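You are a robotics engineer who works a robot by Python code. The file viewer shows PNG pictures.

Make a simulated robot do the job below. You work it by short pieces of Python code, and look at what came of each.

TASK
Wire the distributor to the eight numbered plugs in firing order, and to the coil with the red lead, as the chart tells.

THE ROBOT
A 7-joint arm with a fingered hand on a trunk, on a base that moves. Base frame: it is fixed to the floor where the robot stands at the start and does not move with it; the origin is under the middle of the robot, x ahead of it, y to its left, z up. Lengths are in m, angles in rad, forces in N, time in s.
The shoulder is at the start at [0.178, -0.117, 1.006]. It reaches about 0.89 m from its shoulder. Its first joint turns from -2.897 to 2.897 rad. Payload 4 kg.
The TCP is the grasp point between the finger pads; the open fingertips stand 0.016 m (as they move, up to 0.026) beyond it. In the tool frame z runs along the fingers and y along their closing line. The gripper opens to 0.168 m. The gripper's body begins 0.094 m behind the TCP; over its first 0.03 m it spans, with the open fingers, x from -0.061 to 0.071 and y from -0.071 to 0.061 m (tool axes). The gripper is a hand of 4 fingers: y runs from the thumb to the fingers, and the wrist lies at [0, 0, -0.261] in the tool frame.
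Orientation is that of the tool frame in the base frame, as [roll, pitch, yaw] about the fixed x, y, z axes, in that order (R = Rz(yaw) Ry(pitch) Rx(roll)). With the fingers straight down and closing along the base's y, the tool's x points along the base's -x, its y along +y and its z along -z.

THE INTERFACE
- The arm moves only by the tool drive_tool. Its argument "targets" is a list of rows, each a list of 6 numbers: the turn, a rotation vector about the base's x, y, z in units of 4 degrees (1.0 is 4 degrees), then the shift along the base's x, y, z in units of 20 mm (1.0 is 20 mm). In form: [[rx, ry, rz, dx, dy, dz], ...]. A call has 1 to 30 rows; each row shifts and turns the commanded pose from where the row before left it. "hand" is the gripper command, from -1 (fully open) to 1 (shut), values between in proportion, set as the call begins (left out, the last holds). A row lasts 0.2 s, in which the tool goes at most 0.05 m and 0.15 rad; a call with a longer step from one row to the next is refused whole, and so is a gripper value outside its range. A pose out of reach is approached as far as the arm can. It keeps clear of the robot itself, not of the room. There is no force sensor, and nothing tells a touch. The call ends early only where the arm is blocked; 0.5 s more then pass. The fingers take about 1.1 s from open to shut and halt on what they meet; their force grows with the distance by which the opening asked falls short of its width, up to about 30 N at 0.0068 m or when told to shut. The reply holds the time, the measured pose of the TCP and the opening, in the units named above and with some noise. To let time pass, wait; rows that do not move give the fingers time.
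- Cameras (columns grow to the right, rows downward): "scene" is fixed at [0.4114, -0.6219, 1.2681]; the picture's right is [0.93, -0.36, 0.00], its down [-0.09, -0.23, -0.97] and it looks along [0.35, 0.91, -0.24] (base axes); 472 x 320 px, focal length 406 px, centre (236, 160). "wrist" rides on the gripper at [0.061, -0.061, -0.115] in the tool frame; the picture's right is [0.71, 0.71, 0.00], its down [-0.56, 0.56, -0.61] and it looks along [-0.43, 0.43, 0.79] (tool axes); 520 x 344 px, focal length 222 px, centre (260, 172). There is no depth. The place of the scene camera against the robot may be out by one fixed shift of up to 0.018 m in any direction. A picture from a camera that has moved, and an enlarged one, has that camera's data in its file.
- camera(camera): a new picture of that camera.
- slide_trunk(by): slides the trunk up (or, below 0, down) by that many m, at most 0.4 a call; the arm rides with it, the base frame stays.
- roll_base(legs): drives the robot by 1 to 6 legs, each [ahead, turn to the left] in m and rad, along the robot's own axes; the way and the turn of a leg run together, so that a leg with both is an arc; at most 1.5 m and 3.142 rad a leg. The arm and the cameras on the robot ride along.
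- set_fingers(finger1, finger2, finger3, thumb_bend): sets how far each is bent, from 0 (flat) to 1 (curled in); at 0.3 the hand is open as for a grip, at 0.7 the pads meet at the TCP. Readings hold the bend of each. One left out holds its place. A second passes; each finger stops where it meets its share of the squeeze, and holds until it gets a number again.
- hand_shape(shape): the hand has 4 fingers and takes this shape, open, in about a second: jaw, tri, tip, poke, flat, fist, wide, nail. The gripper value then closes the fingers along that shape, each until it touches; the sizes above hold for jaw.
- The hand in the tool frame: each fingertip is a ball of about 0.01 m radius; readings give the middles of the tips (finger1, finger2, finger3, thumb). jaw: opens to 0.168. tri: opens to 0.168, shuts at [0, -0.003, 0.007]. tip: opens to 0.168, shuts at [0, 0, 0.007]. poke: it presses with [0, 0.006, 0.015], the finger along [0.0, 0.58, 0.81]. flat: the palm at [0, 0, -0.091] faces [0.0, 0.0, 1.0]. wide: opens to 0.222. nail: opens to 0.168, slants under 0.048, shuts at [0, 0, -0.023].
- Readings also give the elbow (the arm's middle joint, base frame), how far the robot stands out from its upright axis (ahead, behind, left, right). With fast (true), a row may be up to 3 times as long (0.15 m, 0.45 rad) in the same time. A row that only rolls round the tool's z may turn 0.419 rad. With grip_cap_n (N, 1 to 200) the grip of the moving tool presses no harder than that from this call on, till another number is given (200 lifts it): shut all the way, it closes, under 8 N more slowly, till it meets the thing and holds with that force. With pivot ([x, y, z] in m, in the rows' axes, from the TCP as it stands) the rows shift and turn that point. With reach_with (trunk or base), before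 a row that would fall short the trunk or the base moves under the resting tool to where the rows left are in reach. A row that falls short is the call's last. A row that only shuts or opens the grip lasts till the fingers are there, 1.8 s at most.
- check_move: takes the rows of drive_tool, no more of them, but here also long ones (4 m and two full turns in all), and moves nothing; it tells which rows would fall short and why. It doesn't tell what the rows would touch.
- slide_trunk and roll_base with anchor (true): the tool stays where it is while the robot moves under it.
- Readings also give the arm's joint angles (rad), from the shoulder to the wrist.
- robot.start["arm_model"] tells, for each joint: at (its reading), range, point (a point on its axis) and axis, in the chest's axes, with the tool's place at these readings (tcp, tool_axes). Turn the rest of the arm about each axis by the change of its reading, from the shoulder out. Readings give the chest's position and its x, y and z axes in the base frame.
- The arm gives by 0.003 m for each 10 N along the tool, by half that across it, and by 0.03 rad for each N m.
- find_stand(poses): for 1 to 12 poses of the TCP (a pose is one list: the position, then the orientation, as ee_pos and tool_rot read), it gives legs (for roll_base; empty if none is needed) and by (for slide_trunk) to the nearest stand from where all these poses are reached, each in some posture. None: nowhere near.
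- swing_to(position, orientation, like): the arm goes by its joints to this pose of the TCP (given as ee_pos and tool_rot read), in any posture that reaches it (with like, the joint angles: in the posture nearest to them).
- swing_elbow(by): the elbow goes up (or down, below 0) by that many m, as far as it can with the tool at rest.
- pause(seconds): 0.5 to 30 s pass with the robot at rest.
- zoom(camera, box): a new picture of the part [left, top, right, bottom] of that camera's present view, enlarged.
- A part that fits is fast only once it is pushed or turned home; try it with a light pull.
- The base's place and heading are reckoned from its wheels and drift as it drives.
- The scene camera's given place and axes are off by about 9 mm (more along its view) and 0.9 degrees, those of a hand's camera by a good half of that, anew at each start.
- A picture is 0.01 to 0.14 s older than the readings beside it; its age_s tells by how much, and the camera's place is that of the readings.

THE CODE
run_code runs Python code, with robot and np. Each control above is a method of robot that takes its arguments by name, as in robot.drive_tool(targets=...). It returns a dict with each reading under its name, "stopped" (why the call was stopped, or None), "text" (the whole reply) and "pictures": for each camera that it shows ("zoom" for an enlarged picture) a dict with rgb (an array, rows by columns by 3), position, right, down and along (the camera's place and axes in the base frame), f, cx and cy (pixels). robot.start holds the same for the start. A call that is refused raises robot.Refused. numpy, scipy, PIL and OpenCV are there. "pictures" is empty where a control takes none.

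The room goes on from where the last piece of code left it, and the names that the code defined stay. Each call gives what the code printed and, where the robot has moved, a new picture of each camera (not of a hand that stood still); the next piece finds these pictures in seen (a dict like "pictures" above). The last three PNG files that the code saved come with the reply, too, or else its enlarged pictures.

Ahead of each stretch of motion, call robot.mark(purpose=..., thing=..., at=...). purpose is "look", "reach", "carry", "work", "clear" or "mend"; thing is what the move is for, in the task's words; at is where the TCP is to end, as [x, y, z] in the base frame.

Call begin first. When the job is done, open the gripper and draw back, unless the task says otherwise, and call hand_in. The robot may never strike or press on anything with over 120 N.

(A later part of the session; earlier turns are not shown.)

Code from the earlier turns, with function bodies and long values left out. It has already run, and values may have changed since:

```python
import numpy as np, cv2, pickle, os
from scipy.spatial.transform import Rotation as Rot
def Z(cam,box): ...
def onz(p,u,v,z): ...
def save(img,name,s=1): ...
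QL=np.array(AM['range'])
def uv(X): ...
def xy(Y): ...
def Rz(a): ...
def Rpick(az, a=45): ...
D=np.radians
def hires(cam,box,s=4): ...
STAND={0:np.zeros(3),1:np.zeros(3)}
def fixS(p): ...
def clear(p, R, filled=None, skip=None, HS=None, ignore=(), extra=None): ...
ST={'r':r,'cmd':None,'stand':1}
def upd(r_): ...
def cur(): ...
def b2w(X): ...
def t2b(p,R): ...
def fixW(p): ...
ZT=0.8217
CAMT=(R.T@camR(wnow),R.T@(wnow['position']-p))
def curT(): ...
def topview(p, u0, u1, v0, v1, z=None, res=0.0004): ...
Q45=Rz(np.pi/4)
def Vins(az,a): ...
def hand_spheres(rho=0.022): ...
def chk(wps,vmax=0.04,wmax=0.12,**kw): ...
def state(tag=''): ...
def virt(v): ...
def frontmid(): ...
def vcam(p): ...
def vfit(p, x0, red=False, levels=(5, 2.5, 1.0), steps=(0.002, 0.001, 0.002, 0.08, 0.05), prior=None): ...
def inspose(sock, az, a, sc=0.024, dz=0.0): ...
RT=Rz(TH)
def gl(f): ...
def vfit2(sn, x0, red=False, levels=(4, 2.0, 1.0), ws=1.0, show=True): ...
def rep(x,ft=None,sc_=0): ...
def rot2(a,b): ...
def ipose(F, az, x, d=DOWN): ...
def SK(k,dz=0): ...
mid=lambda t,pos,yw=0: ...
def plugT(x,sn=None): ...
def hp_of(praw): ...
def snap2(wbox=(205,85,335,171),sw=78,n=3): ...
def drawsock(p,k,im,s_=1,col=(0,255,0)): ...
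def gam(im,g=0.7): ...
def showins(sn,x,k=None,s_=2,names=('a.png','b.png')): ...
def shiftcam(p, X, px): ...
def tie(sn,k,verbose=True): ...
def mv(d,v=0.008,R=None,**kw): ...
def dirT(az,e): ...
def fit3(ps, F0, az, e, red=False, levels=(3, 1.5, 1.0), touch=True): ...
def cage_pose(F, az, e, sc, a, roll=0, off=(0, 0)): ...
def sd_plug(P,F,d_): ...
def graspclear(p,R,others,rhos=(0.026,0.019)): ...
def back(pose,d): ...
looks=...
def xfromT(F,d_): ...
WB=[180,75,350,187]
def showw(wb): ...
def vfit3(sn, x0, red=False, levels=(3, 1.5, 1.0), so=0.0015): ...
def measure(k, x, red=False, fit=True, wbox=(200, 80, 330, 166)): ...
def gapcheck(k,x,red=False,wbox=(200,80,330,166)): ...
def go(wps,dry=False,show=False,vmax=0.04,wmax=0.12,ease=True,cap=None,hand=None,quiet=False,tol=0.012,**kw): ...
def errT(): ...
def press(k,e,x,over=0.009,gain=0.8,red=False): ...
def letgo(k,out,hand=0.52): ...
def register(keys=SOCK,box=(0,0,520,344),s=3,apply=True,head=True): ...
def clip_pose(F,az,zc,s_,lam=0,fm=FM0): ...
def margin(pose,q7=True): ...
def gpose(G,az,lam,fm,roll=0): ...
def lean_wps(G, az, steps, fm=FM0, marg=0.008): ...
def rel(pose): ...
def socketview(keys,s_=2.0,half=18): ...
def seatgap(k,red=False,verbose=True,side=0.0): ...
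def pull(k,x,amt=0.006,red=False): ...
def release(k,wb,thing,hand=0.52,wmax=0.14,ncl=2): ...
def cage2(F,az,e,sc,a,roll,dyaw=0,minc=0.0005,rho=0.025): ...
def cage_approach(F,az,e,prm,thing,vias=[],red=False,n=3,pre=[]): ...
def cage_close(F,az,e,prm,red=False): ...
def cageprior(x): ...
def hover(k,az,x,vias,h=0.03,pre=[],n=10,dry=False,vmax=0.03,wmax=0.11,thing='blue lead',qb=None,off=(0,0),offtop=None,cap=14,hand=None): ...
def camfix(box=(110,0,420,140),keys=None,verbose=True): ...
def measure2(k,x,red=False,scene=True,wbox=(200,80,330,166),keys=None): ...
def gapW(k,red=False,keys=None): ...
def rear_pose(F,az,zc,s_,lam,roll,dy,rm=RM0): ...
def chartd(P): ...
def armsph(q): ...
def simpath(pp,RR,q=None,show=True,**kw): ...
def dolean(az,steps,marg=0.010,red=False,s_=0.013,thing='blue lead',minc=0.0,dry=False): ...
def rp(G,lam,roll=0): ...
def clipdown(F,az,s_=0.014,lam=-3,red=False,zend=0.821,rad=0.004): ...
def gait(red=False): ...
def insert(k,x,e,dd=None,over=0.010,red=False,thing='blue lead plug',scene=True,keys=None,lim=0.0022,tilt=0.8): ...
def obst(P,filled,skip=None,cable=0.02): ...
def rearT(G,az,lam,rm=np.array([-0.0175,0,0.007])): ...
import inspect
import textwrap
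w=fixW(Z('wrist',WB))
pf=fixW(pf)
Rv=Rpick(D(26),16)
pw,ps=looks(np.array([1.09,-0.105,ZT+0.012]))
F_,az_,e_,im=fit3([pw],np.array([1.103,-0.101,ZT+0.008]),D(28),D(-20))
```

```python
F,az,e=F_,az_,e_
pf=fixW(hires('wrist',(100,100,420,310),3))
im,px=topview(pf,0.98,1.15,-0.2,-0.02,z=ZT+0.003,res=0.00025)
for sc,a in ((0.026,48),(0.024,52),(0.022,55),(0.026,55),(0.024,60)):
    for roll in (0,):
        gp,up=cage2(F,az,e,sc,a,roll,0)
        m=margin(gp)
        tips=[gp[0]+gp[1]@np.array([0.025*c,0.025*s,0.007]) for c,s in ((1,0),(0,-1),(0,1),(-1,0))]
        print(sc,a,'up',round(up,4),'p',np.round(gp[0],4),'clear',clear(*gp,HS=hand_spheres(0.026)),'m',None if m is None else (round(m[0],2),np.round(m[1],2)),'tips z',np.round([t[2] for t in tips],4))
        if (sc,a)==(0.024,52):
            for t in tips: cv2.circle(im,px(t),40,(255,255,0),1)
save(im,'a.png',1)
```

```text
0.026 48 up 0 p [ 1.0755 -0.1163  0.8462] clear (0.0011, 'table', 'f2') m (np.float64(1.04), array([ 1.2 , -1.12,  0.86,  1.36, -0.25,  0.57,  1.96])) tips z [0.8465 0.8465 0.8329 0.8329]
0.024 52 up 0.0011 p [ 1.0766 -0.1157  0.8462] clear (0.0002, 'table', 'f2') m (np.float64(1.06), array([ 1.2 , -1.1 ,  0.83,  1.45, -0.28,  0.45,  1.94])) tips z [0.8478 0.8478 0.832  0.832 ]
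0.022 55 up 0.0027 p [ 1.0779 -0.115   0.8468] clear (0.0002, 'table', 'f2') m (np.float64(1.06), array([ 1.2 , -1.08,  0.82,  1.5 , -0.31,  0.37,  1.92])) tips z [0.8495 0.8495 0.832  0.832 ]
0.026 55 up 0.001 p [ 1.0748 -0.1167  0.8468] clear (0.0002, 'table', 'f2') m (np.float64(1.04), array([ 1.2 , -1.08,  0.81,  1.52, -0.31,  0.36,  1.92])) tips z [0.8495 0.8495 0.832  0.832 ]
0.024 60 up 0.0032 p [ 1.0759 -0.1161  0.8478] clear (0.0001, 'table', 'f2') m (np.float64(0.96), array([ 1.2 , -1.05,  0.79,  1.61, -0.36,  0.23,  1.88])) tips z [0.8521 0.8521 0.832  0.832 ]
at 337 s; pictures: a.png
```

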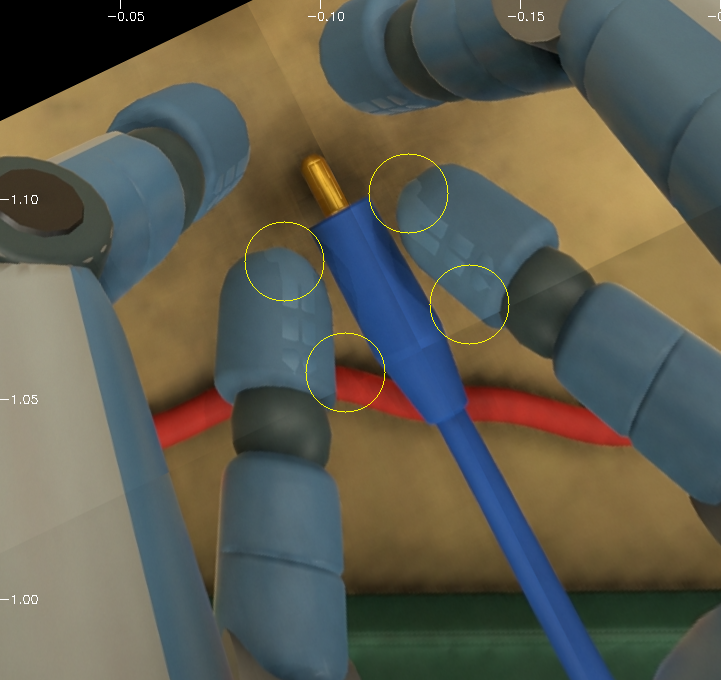

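```python
prm=(0.026,48,0,0)
gp,up=cage2(F,az,e,*prm)
off=cur()[0]-ST['cmd'][0];off[2]=np.clip(off[2],-0.001,0.001);print(off)
mid=(gp[0]+0.017*dirT(az,0)+[0,0,0.0],Rpick(az,19)@Q45)
A,B=t2b(*mid),t2b(*gp)
wb=[(A[0]-off*0.5,A[1],0.008),(B[0]-off*0.5,B[1],0.006)]
go(wb,dry=True,wmax=0.08)
if chk(wb,wmax=0.08):
    robot.mark(purpose='reach',thing='free plug of the blue lead from tower 4',at=[float(v) for v in B[0]])
    go(wb,wmax=0.08);state()
    pw,ps=looks(F-0.012*dirT(az,e));F,az,e,im=fit3([pw],F,az,e);save(im,'a.png',1.5)
    x_=xfromT(F,dirT(az,e));rep(x_)
```

```text
[ 0.0021  0.001  -0.0005]
n 7 ikerr 0.0002 worst (0.0087, 'plugP5', 'arm', 7) chart (0.249, 'arm', 0) table 0.002 q [ 1.44 -1.38  1.01  1.07 -0.26  0.7   2.02]
n 7 ikerr 0.0002 worst (0.0087, 'plugP5', 'arm', 7) chart (0.249, 'arm', 0) table 0.002 q [ 1.44 -1.38  1.01  1.07 -0.26  0.7   2.02]
every row is in reach
t 338.6 at [ 1.0752 -0.115   0.8461] err [ 0.9  1.3 -0.3] q [ 1.43 -1.38  1.01  1.07 -0.26  0.7   2.02]
 t 338.6 err [ 0.9  1.3 -0.3] gap 0.0369 rho/z f1,th,f2,f3: 28.4/6.3 27.7/6.9 27.6/7.1 26.9/6.1 h [0.848  0.8473 0.8319 0.8331]
F [ 1.0992 -0.1039  0.8287] az 28.8 e -28.2 score 0.47
F [0.0176 0.0016 0.0263] a 51.0 b -0.4 | s14 up14.3 r23.5 | s14 up13.6 r25.4 | s38 up-16.9 r24.4 | s39 up-15.7 r26.2 score 0.00
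at 339 s; pictures: scene, wrist, a.png
```

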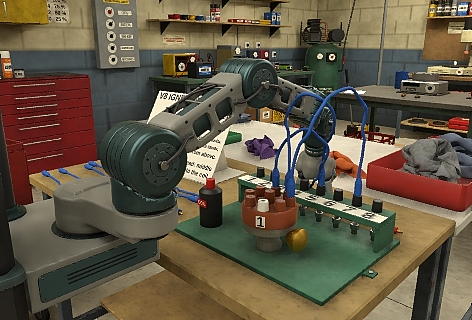

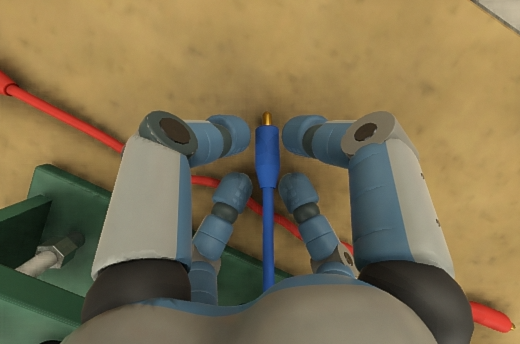

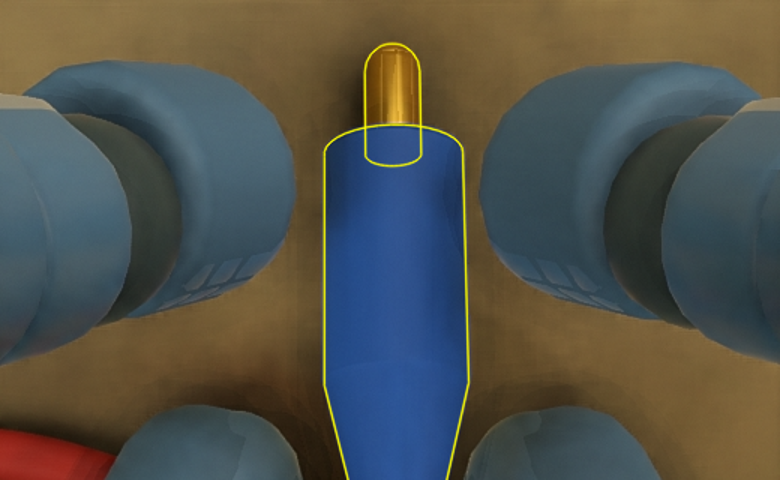

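```python
upd(robot.drive_tool(targets=[[0,0,0,0,0,0]],hand=1,grip_cap_n=7));state()
w=fixW(Z('wrist',WB));x,im=vfit(w,np.array([0.017,0,0.027,D(54),0]),prior=cageprior);save(im,'b.png',1.5)
for az_i in (-90,-60,-30,0,30,60,90,120,150,180,-150,-120):
    ip=ipose(SK('P6'),az_i,x);m=margin(ip);m2=margin(ipose(SK('P6',0.055),az_i,x))
    print(az_i,clear(*ip,HS=hand_spheres(0.016),ignore=('P6',)),None if m is None else (round(m[0],2),np.round(m[1],2)),None if m2 is None else round(m2[0],2))
```

```text
t 339.9 err [ 1.   0.8 -0.4] gap 0.0139 rho/z f1,th,f2,f3: 18.8/6.8 18.0/7.1 16.2/7.2 15.2/7.0 h [0.845  0.8444 0.8349 0.8352]
F [0.0172 0.0007 0.0226] a 52.1 b 0.1 | s15 up6.8 r14.2 | s15 up6.1 r14.6 | s30 up-13.2 r17.1 | s30 up-12.8 r16.8 score 0.31
-90 (0.0114, 'plugP5', 'f1') (np.float64(0.73), array([-0.4 ,  0.73,  0.47,  1.77,  0.74,  0.52, -0.05])) 0.64
-60 (-0.0114, 'plugP5', 'f1') (np.float64(0.78), array([-0.8 ,  1.44,  0.43,  1.79,  0.27,  0.3 , -0.53])) 0.86
-30 (-0.009, 'plugT4', 'cam') (np.float64(0.65), array([ 1.6 , -1.61,  0.35,  1.92,  0.34,  0.27, -0.44])) 0.73
0 (-0.0031, 'plugT6', 'cam') (np.float64(0.76), array([-0.4 ,  1.59,  0.44,  1.81, -0.7 ,  0.49, -1.51])) 0.69
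30 (-0.0003, 'plugP7', 'th') (np.float64(0.8), array([ 1.6 , -1.02,  0.52,  1.67, -0.67,  0.5 , -1.42])) 0.72
60 (-0.0113, 'plugP7', 'th') (np.float64(0.32), array([ 1.2 , -0.42,  0.73,  1.36, -1.15,  0.86, -1.62])) 0.03
90 (0.0114, 'plugP7', 'f1') None None
120 (-0.0114, 'plugP7', 'f1') None None
150 (0.0003, 'plugP7', 'f1') None None
180 (0.0078, 'plugP5', 'f3') None None
-150 (-0.0003, 'plugP5', 'th') None None
-120 (-0.0113, 'plugP5', 'th') (np.float64(0.22), array([-0.  ,  0.14,  0.74,  1.35,  1.24,  0.93,  0.09])) None
at 340 s; pictures: scene, wrist, b.png
```

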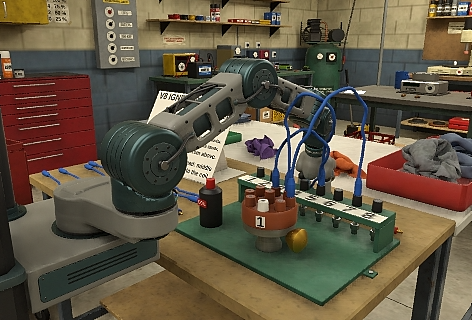

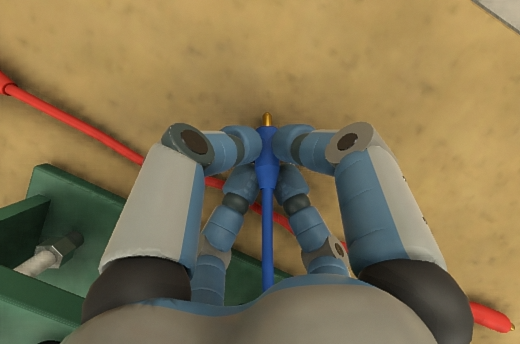

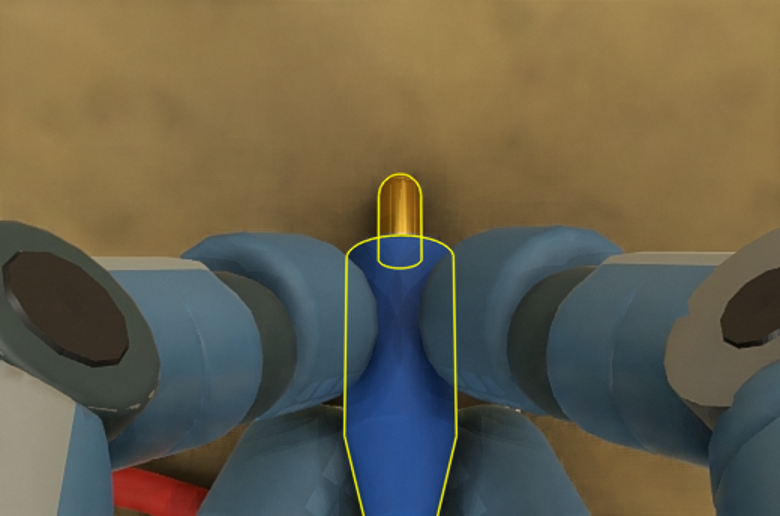

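```python
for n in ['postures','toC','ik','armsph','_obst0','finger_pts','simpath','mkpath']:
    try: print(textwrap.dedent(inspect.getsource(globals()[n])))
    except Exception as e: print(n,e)
print(QL);print(robot.start['arm_model']);print({k:v for k,v in ST['r'].items() if k not in('text','pictures')})
def rpy(R): return [float(v) for v in Rot.from_matrix(R).as_euler('xyz')]
for az_i in (180,-165,-150):
    P=[t2b(*ipose(SK('P6',h),az_i,x)) for h in (0,0.05)]
    print(az_i,robot.find_stand(poses=[[float(v) for v in p]+rpy(R) for p,R in P])['text'])
```

```text
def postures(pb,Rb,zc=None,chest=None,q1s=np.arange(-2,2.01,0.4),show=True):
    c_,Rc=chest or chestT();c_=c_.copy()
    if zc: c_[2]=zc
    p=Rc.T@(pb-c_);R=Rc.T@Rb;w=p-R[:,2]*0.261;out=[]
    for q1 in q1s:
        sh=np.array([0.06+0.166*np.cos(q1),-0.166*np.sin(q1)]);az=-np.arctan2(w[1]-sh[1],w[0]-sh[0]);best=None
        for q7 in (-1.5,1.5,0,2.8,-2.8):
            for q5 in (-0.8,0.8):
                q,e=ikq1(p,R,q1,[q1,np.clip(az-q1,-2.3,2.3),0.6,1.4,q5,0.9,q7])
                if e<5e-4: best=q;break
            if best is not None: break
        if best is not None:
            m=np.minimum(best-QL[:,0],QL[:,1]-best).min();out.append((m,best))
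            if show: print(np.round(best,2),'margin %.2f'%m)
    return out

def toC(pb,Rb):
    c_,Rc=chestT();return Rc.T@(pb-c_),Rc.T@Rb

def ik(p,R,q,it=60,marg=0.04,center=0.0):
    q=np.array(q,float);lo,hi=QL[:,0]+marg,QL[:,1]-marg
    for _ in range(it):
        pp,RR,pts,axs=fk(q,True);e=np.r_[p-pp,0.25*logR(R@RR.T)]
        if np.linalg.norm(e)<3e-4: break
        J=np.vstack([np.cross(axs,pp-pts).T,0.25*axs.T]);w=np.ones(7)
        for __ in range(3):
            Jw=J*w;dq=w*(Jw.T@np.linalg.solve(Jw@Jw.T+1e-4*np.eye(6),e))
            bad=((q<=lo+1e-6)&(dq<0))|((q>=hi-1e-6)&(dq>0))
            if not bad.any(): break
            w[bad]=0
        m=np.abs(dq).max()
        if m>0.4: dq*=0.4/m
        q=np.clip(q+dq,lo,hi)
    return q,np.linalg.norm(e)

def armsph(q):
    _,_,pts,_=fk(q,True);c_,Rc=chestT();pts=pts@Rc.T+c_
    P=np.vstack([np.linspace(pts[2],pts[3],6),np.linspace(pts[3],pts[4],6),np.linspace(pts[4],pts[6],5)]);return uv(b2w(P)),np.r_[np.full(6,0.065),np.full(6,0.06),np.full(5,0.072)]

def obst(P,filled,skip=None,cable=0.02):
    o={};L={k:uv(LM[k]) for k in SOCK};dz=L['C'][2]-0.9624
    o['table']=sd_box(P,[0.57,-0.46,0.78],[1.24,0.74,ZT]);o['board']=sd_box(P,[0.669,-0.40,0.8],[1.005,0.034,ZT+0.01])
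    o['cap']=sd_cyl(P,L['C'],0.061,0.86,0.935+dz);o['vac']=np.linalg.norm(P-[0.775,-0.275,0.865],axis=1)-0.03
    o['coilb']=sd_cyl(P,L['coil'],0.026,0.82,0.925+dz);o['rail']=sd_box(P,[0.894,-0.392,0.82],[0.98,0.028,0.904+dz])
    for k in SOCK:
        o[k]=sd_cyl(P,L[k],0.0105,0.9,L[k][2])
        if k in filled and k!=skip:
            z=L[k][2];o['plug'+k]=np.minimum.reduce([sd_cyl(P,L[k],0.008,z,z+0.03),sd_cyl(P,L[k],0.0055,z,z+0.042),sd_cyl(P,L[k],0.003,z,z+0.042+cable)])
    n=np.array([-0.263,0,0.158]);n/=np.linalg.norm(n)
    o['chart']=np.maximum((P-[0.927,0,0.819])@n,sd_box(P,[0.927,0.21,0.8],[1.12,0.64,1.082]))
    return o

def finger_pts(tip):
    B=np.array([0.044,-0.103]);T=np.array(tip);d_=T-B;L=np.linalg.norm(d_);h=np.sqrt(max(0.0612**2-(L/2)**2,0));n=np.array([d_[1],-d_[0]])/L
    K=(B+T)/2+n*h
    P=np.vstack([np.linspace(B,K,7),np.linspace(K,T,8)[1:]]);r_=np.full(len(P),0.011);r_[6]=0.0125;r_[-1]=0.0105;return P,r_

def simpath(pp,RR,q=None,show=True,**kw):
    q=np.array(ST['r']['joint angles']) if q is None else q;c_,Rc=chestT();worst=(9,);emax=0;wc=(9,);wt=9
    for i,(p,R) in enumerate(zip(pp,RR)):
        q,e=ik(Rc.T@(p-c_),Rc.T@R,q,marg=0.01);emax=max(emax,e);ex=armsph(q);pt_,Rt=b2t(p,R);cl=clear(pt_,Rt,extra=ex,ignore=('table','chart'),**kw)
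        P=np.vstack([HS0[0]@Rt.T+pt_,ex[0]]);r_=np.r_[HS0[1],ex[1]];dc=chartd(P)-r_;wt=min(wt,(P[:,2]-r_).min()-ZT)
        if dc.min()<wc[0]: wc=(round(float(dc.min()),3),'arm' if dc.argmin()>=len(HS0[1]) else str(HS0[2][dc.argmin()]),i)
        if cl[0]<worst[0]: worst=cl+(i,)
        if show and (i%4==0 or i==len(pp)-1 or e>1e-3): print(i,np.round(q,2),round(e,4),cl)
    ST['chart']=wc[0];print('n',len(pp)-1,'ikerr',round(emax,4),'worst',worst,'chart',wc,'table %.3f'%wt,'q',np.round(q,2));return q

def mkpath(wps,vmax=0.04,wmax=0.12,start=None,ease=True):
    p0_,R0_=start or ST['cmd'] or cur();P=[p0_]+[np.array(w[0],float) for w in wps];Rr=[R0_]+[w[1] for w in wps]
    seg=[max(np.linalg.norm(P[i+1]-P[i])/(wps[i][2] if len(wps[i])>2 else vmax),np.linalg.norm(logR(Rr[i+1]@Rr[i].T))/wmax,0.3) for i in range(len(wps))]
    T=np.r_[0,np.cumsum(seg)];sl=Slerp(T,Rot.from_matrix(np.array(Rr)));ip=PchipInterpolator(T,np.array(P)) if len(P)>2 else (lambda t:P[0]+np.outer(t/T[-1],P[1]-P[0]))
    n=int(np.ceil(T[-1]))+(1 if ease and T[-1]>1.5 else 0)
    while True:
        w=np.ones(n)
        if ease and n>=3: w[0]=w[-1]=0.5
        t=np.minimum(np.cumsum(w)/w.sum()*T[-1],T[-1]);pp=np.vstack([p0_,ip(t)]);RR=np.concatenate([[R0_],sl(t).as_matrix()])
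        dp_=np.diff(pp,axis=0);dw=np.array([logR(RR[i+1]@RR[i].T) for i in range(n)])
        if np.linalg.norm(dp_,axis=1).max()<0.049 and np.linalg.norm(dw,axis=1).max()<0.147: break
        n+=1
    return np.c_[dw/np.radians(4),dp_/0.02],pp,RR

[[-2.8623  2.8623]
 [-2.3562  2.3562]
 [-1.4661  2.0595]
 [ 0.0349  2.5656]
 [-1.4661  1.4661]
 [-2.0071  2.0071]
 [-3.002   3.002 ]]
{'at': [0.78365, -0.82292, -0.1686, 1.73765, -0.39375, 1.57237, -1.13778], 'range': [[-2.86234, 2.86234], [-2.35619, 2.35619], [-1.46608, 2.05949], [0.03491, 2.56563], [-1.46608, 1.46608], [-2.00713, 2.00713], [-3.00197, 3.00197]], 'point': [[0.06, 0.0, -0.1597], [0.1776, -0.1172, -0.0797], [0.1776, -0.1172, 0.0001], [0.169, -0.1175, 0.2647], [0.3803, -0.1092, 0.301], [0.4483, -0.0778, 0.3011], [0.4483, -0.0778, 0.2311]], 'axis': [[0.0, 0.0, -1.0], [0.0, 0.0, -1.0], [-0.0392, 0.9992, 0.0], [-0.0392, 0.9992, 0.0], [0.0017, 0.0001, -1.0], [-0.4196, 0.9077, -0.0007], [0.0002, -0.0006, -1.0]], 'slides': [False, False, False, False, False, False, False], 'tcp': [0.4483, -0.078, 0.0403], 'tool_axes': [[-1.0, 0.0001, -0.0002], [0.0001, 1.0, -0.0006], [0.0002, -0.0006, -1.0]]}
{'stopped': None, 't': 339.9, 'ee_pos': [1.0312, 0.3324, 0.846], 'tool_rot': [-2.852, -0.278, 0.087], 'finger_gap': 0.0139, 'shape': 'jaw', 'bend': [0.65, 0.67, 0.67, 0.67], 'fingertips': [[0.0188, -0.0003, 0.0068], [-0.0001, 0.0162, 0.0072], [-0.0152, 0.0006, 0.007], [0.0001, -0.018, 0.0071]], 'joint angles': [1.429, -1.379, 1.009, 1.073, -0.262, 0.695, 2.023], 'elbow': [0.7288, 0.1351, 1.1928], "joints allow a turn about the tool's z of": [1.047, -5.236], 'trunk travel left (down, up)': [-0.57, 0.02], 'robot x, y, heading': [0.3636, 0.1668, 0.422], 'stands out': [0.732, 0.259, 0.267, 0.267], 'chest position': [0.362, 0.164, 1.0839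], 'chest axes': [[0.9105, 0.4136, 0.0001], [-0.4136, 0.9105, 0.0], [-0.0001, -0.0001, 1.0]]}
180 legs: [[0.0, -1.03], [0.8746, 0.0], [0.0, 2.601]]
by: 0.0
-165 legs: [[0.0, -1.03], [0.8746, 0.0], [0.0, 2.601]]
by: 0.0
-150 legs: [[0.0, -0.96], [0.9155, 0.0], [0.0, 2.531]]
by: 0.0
at 340 s; pictures: scene, wrist
```

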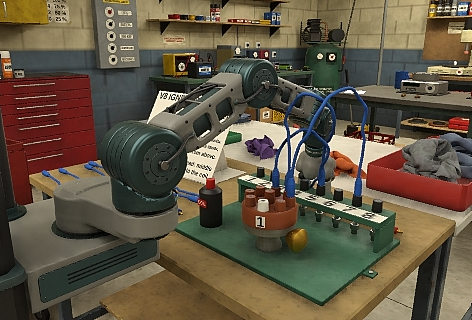

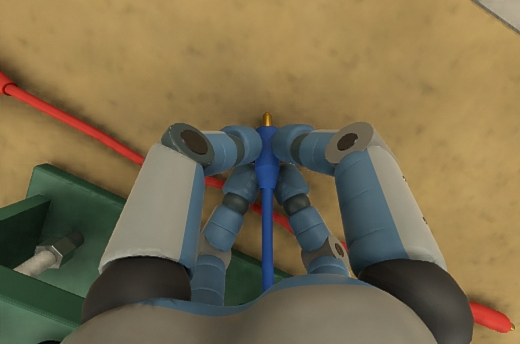

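```python
def legs_intr(p,R,keys,H=0.12):
    C_,r_,tag=hand_spheres(0.016);P=C_@R.T+p;out=[]
    for k in keys:
        L=SK(k);zs=np.arange(0.042,0.042+H,0.005);Q=L+np.c_[0*zs,0*zs,zs]
        d=np.linalg.norm(Q[:,None]-P[None],axis=2)-r_-0.003;i=np.where(d.min(1)<0)[0]
        out.append('%s:%s'%(k,'free' if len(i)==0 else '%.0fmm %s %.0f'%((zs[i[0]]-0.042)*1000,tag[d[i[0]].argmin()],d.min()*1000)))
    return ' '.join(out)
for a_ in (56,66,76,86):
    xx=np.array([0.001+0.022*np.cos(D(a_)),0,0.007+0.022*np.sin(D(a_)),D(a_),0])
    for az_i in (180,-165,-150,-105,-90,-75,-15,0,15):
        ip=ipose(SK('P6'),az_i,xx);m=margin(ip);m2=margin(ipose(SK('P6',0.04),az_i,xx))
        print(a_,az_i,clear(*ip,HS=hand_spheres(0.016),ignore=('P6',)),None if m is None else round(m[0],2),None if m2 is None else round(m2[0],2),legs_intr(*ip,['P5','P7']))
```

```text
56 180 (0.008, 'plugP5', 'f3') None None P5:35mm f3 -2 P7:35mm f2 -2
56 -165 (0.007, 'plugP7', 'f2') None None P5:60mm f3 -0 P7:40mm f2 -1
56 -150 (0.0009, 'plugP5', 'th') None None P5:65mm f3 -3 P7:free
56 -105 (-0.0018, 'plugP5', 'th') 0.57 0.45 P5:65mm wrist -13 P7:free
56 -90 (0.0098, 'plugP5', 'th') 0.78 0.72 P5:60mm wrist -16 P7:free
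56 -75 (-0.0009, 'plugP5', 'f1') 0.97 0.95 P5:65mm wrist -12 P7:free
56 -15 (-0.0209, 'plugT5', 'cam') 0.65 0.71 P5:60mm f2 -0 P7:40mm f3 -1
56 0 (-0.0004, 'plugT6', 'cam') 0.79 0.76 P5:35mm f2 -2 P7:35mm f3 -2
56 15 (0.007, 'plugP5', 'f2') 0.76 0.83 P5:40mm f2 -1 P7:60mm f3 -0
66 180 (0.0106, 'plugP5', 'f3') 0.17 0.1 P5:free P7:free
66 -165 (0.0054, 'plugP7', 'f2') 0.13 0.09 P5:free P7:35mm f2 -4
66 -150 (0.0008, 'plugP5', 'th') 0.1 0.07 P5:85mm palm -6 P7:35mm f2 -4
66 -105 (0.0014, 'plugP5', 'th') 0.77 0.64 P5:65mm wrist -25 P7:free
66 -90 (0.011, 'plugP5', 'th') 0.93 0.85 P5:65mm wrist -36 P7:free
66 -75 (0.0023, 'plugP5', 'f1') 0.94 0.95 P5:65mm wrist -26 P7:free
66 -15 (-0.0025, 'plugT5', 'cam') 0.89 0.93 P5:free P7:30mm f3 -4
66 0 (0.0106, 'plugP7', 'f3') 0.91 0.97 P5:free P7:free
66 15 (0.0054, 'plugP5', 'f2') 0.97 1.05 P5:35mm f2 -4 P7:free
76 180 (0.015, 'plugP5', 'f3') 0.5 0.24 P5:free P7:free
76 -165 (0.0067, 'plugP7', 'f2') 0.65 0.22 P5:free P7:free
76 -150 (0.0003, 'plugP7', 'f2') 0.73 0.18 P5:free P7:20mm f2 -9
76 -105 (0.0047, 'plugP5', 'th') 0.93 0.89 P5:70mm palm -17 P7:free
76 -90 (0.0135, 'plugP5', 'th') 1.02 0.93 P5:75mm wrist -20 P7:free
76 -75 (0.0055, 'plugP5', 'f1') 1.04 0.96 P5:70mm palm -18 P7:free
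76 -15 (0.0061, 'plugP7', 'f3') 1.02 0.97 P5:free P7:55mm f3 -0
76 0 (0.015, 'plugP7', 'f3') 1.03 0.94 P5:free P7:free
76 15 (0.0067, 'plugP5', 'f2') 1.02 0.96 P5:free P7:free
86 180 (0.0161, 'plugP7', 'f1') 0.81 0.69 P5:free P7:free
86 -165 (0.0097, 'plugP7', 'f2') 0.83 0.7 P5:free P7:95mm palm -1
86 -150 (-0.0007, 'plugP7', 'f2') 0.85 0.72 P5:85mm palm -5 P7:20mm f2 -5
86 -105 (0.0087, 'plugP5', 'th') 0.89 0.8 P5:85mm palm -5 P7:free
86 -90 (0.0162, 'plugP5', 'th') 0.92 0.82 P5:free P7:free
86 -75 (0.0093, 'plugP5', 'f1') 0.93 0.84 P5:85mm palm -5 P7:free
86 -15 (0.0091, 'plugP7', 'f3') 0.94 0.86 P5:free P7:95mm palm -1
86 0 (0.0161, 'plugP5', 'f1') 0.93 0.86 P5:free P7:free
86 15 (0.0097, 'plugP5', 'f2') 0.91 0.84 P5:95mm palm -1 P7:free
at 340 s; pictures: none, as the robot has not moved
```

```python
p_,R_=curT()
wb=[t2b(p_+[-0.003,-0.002,0.02],Rpick(D(27),21)@Q45)+(0.012,),t2b(np.array([1.055,-0.135,0.93]),Rpick(D(15),14)@Q45)+(0.025,),t2b(np.array([1.045,-0.165,0.975]),Rpick(D(5),12)@Q45)+(0.025,)]
go(wb,dry=True,show=True)
if chk(wb):
    robot.mark(purpose='carry',thing='free plug of the blue lead from tower 4',at=[float(v) for v in wb[-1][0]])
    go(wb,cap=14,hand=1);state()
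    w=fixW(Z('wrist',WB));x,im=vfit(w,x,prior=cageprior);save(im,'b.png',1.5)
    save(Z('scene',[240,70,400,220])['rgb'],'c.png',2)
```

```text
0 [ 1.43 -1.38  1.01  1.07 -0.27  0.7   2.02] 0.0 (0.0085, 'plugP5', 'arm')
4 [ 1.38 -1.36  0.88  1.07 -0.17  0.91  2.15] 0.0 (0.0219, 'rail', 'f3')
8 [ 1.32 -1.28  0.75  1.02 -0.06  1.16  2.3 ] 0.0002 (0.0339, 'plugP5', 'f2')
n 8 ikerr 0.0002 worst (0.0085, 'plugP5', 'arm', 0) chart (0.275, 'th', 2) table 0.002 q [ 1.32 -1.28  0.75  1.02 -0.06  1.16  2.3 ]
n 8 ikerr 0.0002 worst (0.0085, 'plugP5', 'arm', 0) chart (0.275, 'th', 2) table 0.002 q [ 1.32 -1.28  0.75  1.02 -0.06  1.16  2.3 ]
every row is in reach
t 342.1 at [ 1.0475 -0.1636  0.9736] err [ 2.5  1.4 -1.4] q [ 1.33 -1.29  0.77  1.   -0.07  1.16  2.31]
 t 342.1 err [ 2.5  1.4 -1.4] gap 0.0133 rho/z f1,th,f2,f3: 18.0/7.4 17.4/7.2 15.1/7.4 13.7/5.8 h [0.9691 0.9691 0.9642 0.9659]
F [0.0156 0.0005 0.0233] a 58.1 b -0.8 | s15 up6.4 r13.1 | s15 up5.4 r14.4 | s27 up-13.6 r17.0 | s28 up-12.5 r16.2 score 0.27
at 345 s; pictures: scene, wrist, b.png, c.png
```

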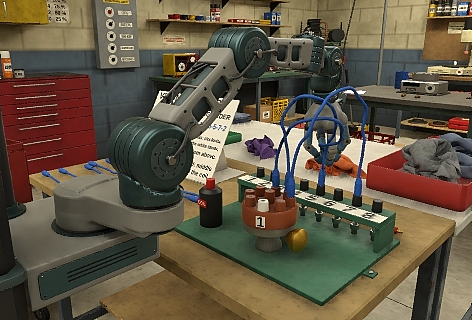

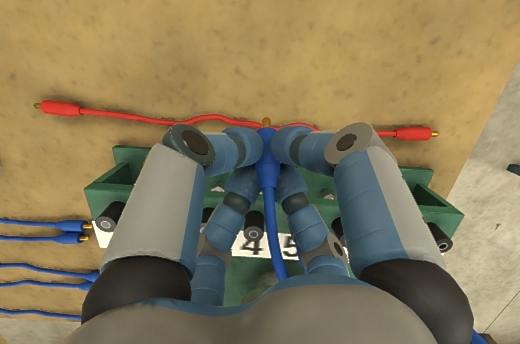

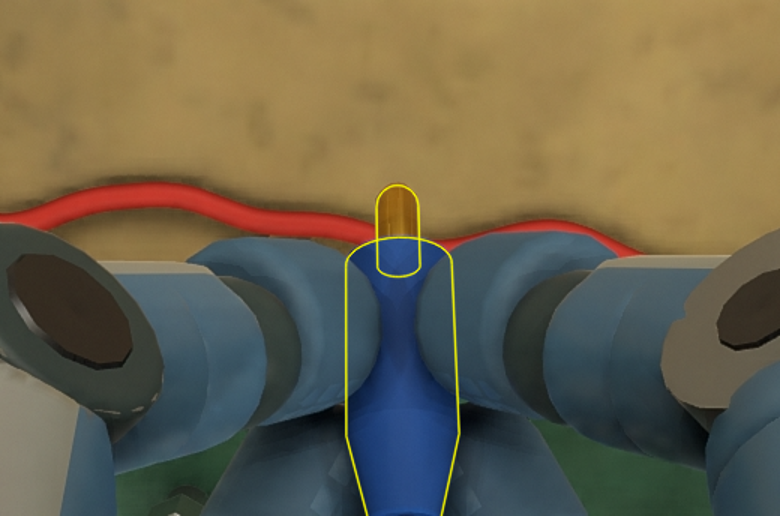

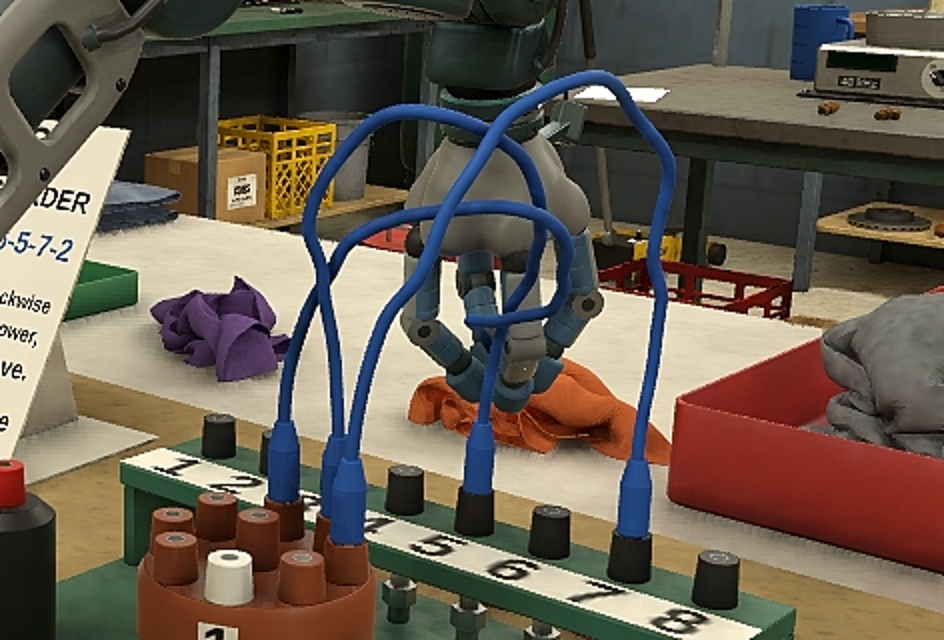

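```python
def dtilt(t,az=0): return np.array([np.sin(D(t))*np.cos(D(az)),np.sin(D(t))*np.sin(D(az)),-np.cos(D(t))])
for t in (0,4,8,10,12,16):
    o=[]
    for h in (-0.012,0,0.011,0.022,0.035):
        ip=ipose(SK('P6',h),180,x,dtilt(t));m=margin(ip);o.append(None if m is None else round(m[0],2))
    ip=ipose(SK('P6',0.011),180,x,dtilt(t));m=margin(ip)
    print(t,o,None if m is None else (np.round(m[1],2),clear(*ip,HS=hand_spheres(0.016),ignore=('P6',),extra=armsph(m[1]))))
```

```text
0 [np.float64(0.03), np.float64(0.01), None, None, None] None
4 [np.float64(0.12), np.float64(0.11), np.float64(0.09), np.float64(0.07), np.float64(0.05)] (array([ 0.4 ,  0.11,  0.95,  0.8 , -0.77,  1.92,  2.65]), (0.0145, 'plugP5', 'f3'))
8 [np.float64(0.21), np.float64(0.19), np.float64(0.18), np.float64(0.16), np.float64(0.14)] (array([ 0.8 , -0.41,  0.91,  0.84, -0.67,  1.83,  2.66]), (0.0146, 'plugP5', 'th'))
10 [np.float64(0.15), np.float64(0.17), np.float64(0.22), np.float64(0.2), np.float64(0.18)] (array([ 0.8 , -0.39,  0.88,  0.88, -0.79,  1.79,  2.77]), (0.0144, 'plugP5', 'th'))
12 [np.float64(0.19), np.float64(0.18), np.float64(0.17), np.float64(0.2), np.float64(0.22)] (array([-0.  ,  0.7 ,  0.95,  0.75, -1.04,  1.83,  2.73]), (0.0141, 'plugP5', 'th'))
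16 [np.float64(0.63), np.float64(0.28), np.float64(0.27), np.float64(0.24), np.float64(0.22)] (array([ 1.2 , -0.91,  0.93,  0.76, -0.54,  1.74,  2.62]), (0.0137, 'plugP5', 'th'))
at 345 s; pictures: none, as the robot has not moved
```

```python
d6=dtilt(5)
tgt=ipose(SK('P6',0.028)-0.0107*d6*[1,1,0],182,x,d6)
print(np.round(tgt[0],4))
wb=[t2b(np.array([1.04,-0.225,0.985]),Rpick(D(0),8)@Q45)+(0.025,),t2b(np.array([1.012,-0.260,0.992]),Rpick(D(2),-8)@Q45)+(0.02,),t2b(tgt[0]+[0.015,0,0.004],Rpick(D(2),-22)@Q45)+(0.015,),t2b(*tgt)+(0.01,)]
go(wb,dry=True,show=True,wmax=0.1)
if chk(wb,wmax=0.1):
    robot.mark(purpose='carry',thing='blue lead from tower 4 to plug 6',at=[float(v) for v in wb[-1][0]])
    go(wb,wmax=0.1);state()
    x,e,dd=measure2('P6',x)
```

```text
[ 0.9496 -0.2607  0.9875]
0 [ 1.33 -1.3   0.77  1.   -0.06  1.16  2.3 ] 0.0 (0.0339, 'plugP5', 'f2')
4 [ 1.16 -0.97  0.84  0.81 -0.06  1.45  2.21] 0.0002 (0.0343, 'plugP5', 'f3')
8 [ 1.   -0.72  1.04  0.48 -0.27  1.93  2.32] 0.0 (0.0139, 'plugP7', 'f2')
11 [ 0.91 -0.6   1.01  0.6  -0.4   2.    2.43] 0.0 (0.0144, 'plugP5', 'th')
n 11 ikerr 0.0002 worst (0.0139, 'plugP7', 'f2', 8) chart (0.32, 'th', 0) table 0.133 q [ 0.91 -0.6   1.01  0.6  -0.4   2.    2.43]
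n 11 ikerr 0.0002 worst (0.0139, 'plugP7', 'f2', 8) chart (0.32, 'th', 0) table 0.133 q [ 0.91 -0.6   1.01  0.6  -0.4   2.    2.43]
every row is in reach
t 351.0 at [ 0.9524 -0.2607  0.9857] err [ 2.8  0.  -1.8] q [ 0.89 -0.58  1.02  0.59 -0.4   2.    2.43]
 t 351.0 err [ 2.8  0.  -1.8] gap 0.0147 rho/z f1,th,f2,f3: 18.4/5.6 15.7/6.0 13.9/6.4 12.9/4.8 h [0.9752 0.9752 0.9845 0.9853]
rings ['P4', 'P6', 'P8'] shift [-0.2  0.   2.1] rot [-0.0003 -0.0002 -0.0001] rms mm 0.01
F [ 0.0124 -0.0007  0.0235] a 59.9 b -5.7 | s17 up9.2 r15.4 | s15 up7.4 r14.2 | s27 up-10.5 r13.3 | s26 up-9.1 r14.5 score 0.19
ball-socket [-1.3  2.  18.4] d [ 0.054  0.082 -0.995]
at 351 s; pictures: scene, wrist, a.png
```

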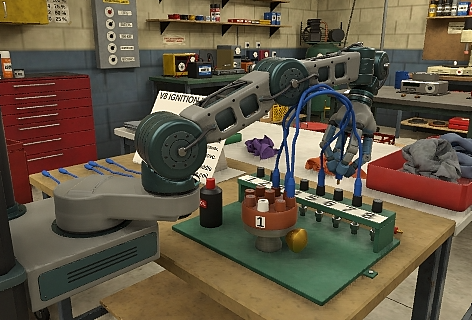

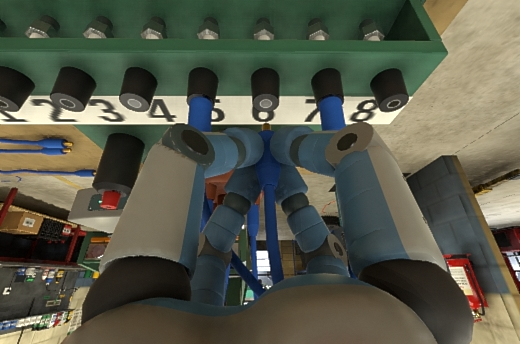

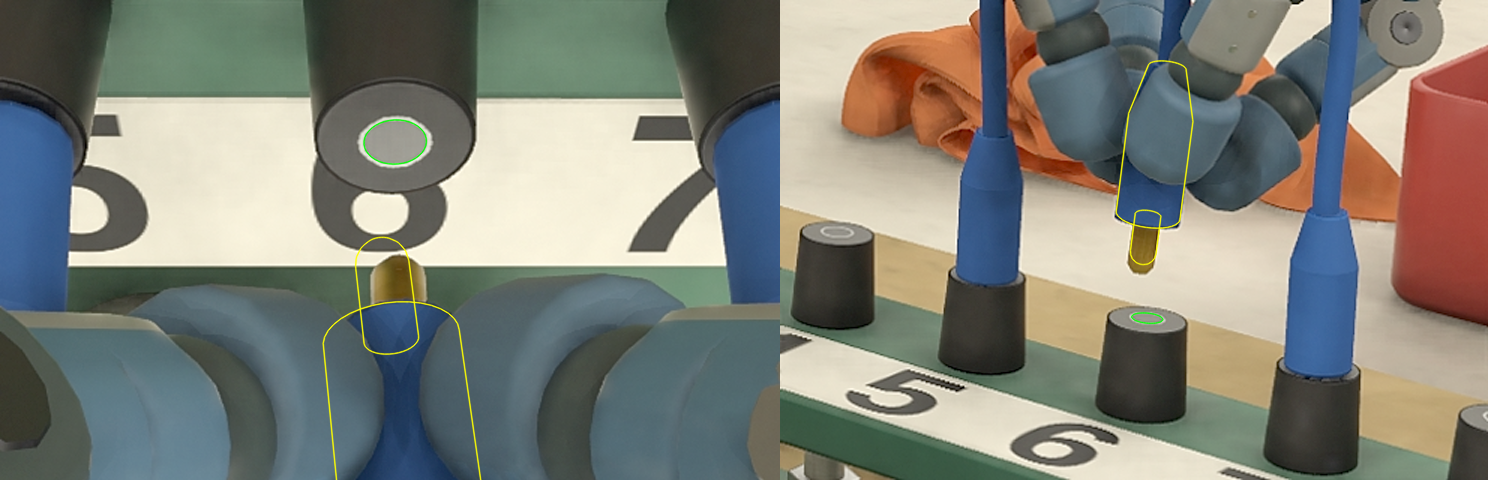

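```python
w=fixW(Z('wrist',WB))
for a0 in (64,72):
    x_,im=vfit(w,np.array([0.001+0.022*np.cos(D(a0)),0,0.007+0.021*np.sin(D(a0)),D(a0),0]),levels=(2.5,1.0),prior=cageprior)
x,e,dd=measure2('P6',np.array([0.010,0.0003,0.027,D(68),0]))
```

```text
F [0.0108 0.0002 0.0238] a 71.6 b -1.9 | s17 up7.7 r14.7 | s16 up5.8 r13.3 | s23 up-13.9 r16.6 | s24 up-12.8 r16.4 score 0.21
F [0.0108 0.0002 0.0238] a 71.7 b -1.8 | s17 up7.6 r14.6 | s16 up5.8 r13.3 | s23 up-13.9 r16.6 | s24 up-12.8 r16.4 score 0.21
rings ['P4', 'P6', 'P8'] shift [-0.2  0.   2.1] rot [-0.0003 -0.0002 -0.0001] rms mm 0.01
F [0.01   0.0009 0.0254] a 72.2 b 0.4 | s18 up8.7 r15.2 | s18 up6.8 r13.8 | s24 up-12.9 r15.9 | s25 up-11.8 r15.5 score 0.21
ball-socket [-6.5 -0.9 17.9] d [-0.156 -0.031 -0.987]
at 351 s; pictures: a.png
```

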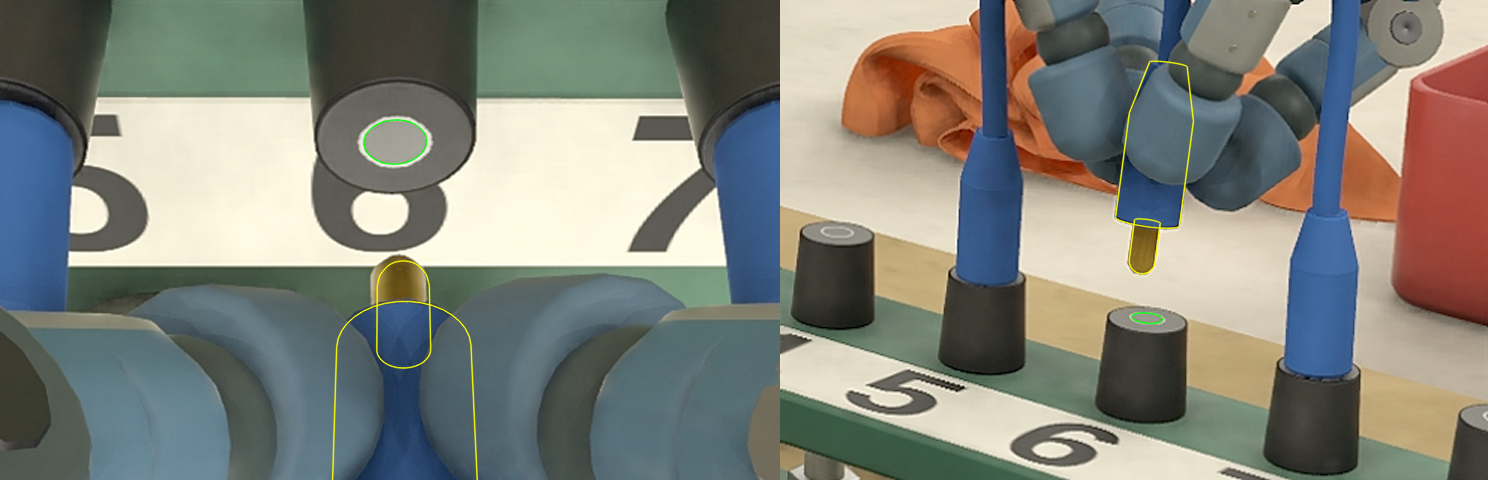

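```python
x,e,ok=insert('P6',x,e,dd,over=0.012,tilt=1.0)
```

```text
t 352.2 at [ 0.9511 -0.2601  0.9759] err [ 0.9  0.9 -1. ] q [ 1.1  -0.8   0.92  0.76 -0.43  1.79  2.47]
rings ['P4', 'P6', 'P8'] shift [-0.  -1.3  1.7] rot [-0.0007 -0.0003  0.0007] rms mm 0.02
F [0.0101 0.0007 0.0253] a 71.6 b -0.9 | s18 up8.7 r15.1 | s18 up6.9 r14.0 | s24 up-12.8 r15.6 | s25 up-11.7 r15.6 score 0.21
ball-socket [-1.1  0.4  7.6] d [ 0.008  0.024 -1.   ]
t 353.7 at [ 0.9532 -0.2611  0.9566] err [ 2.1  0.2 10. ] q [ 1.14 -0.84  0.98  0.72 -0.48  1.76  2.52]
 t 353.7 err [ 2.1  0.2 10. ] gap 0.0159 rho/z f1,th,f2,f3: 17.4/6.0 15.7/6.0 13.9/6.4 12.9/4.8 h [0.9471 0.9476 0.9533 0.9548]
face-socket if no slip [-1.7  0.  -2.5]
P6 gap mm -0.5 level 1.00
few rings ['P4']
P6 gap (hand camera) mm 0.3 level 1.00 untied
at 354 s; pictures: scene, wrist, a.png, b.png
```

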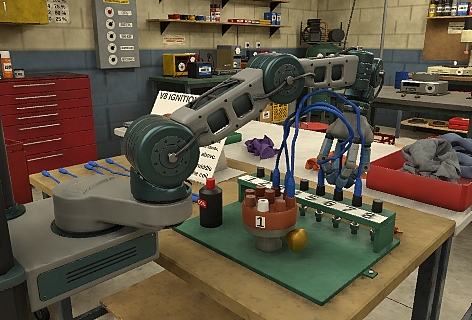

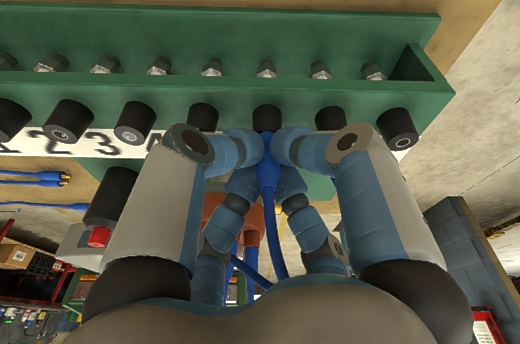

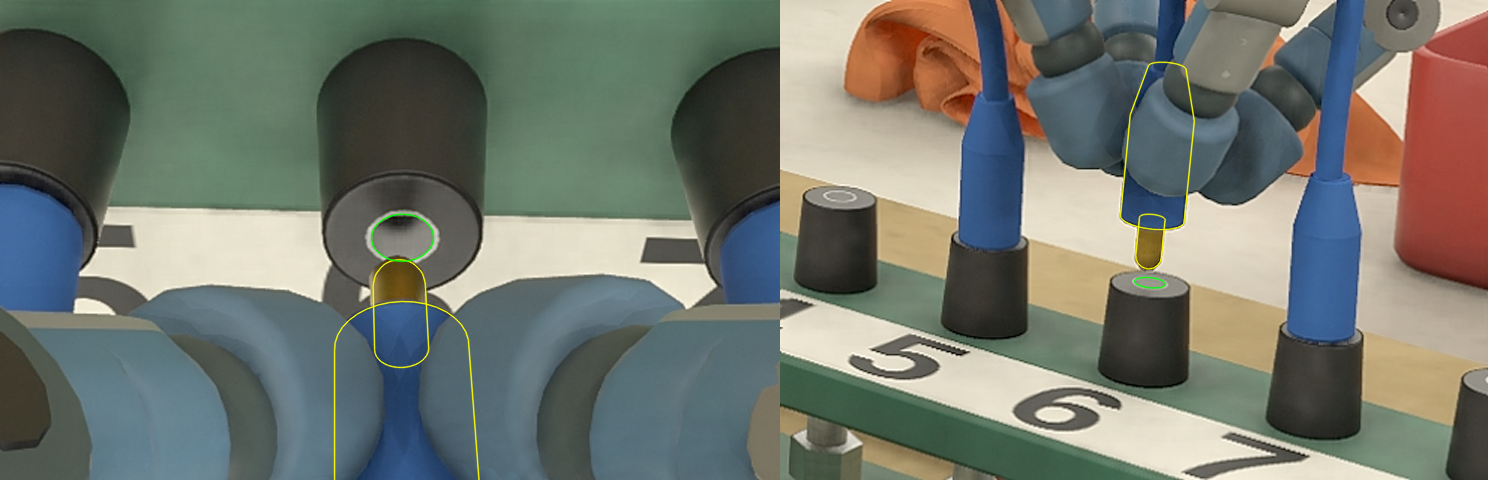

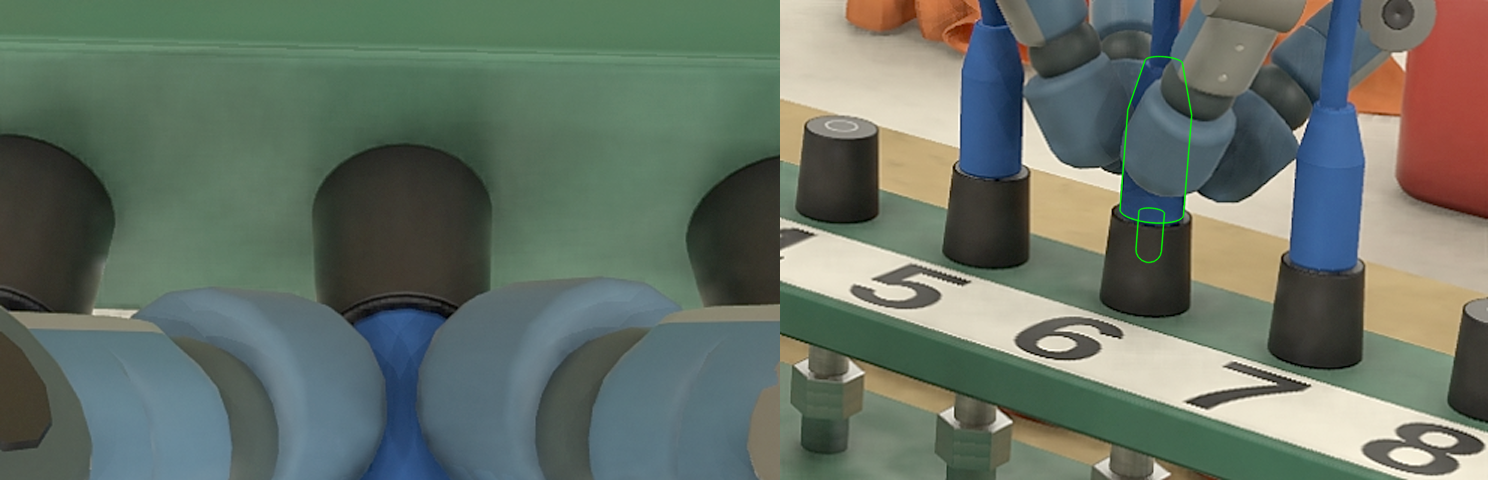

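```python
im=pull('P6',x);seatgap('P6');save(im,'b.png',1)
pw=fixW(robot.camera(camera='wrist')['pictures']['wrist']);p2=dict(pw)
hp=xy(np.array([1.0475,-0.1636,0.9736]));hR=RT.T@Rpick(D(5),12)@Q45 if False else None
pb,Rb=t2b(np.array([1.0475,-0.1636,0.9736]),Rpick(D(5),12)@Q45);hR=Rz(STAND[ST['stand']][2])@Rb;hp=b2w(pb)
p2['position']=hp+hR@CAMT[1];p2['right'],p2['down'],p2['along']=(hR@CAMT[0]).T
for px_ in ((431,133),(397,133),(44,106),(80,111)): print(px_,np.round(uv(onz(p2,px_[0],px_[1],ZT+0.008)),4))
```

```text
t 355.0 at [ 0.9525 -0.2613  0.9589] err [ 1.5  0.  -3.7] q [ 1.13 -0.83  0.96  0.74 -0.46  1.77  2.5 ]
 t 355.0 err [ 1.5  0.  -3.7] gap 0.0157 rho/z f1,th,f2,f3: 18.0/5.9 15.7/6.0 13.9/6.4 12.9/4.8 h [0.9494 0.9499 0.9557 0.9572]
face-socket if no slip [-0.7  0.9 -3. ]
P6 gap mm -0.3 level 1.00
(431, 133) [ 1.048  -0.3818  0.8297]
(397, 133) [ 1.0442 -0.3387  0.8297]
(44, 106) [1.0391 0.0981 0.8297]
(80, 111) [1.0368 0.0563 0.8297]
at 355 s; pictures: scene, wrist, b.png
```

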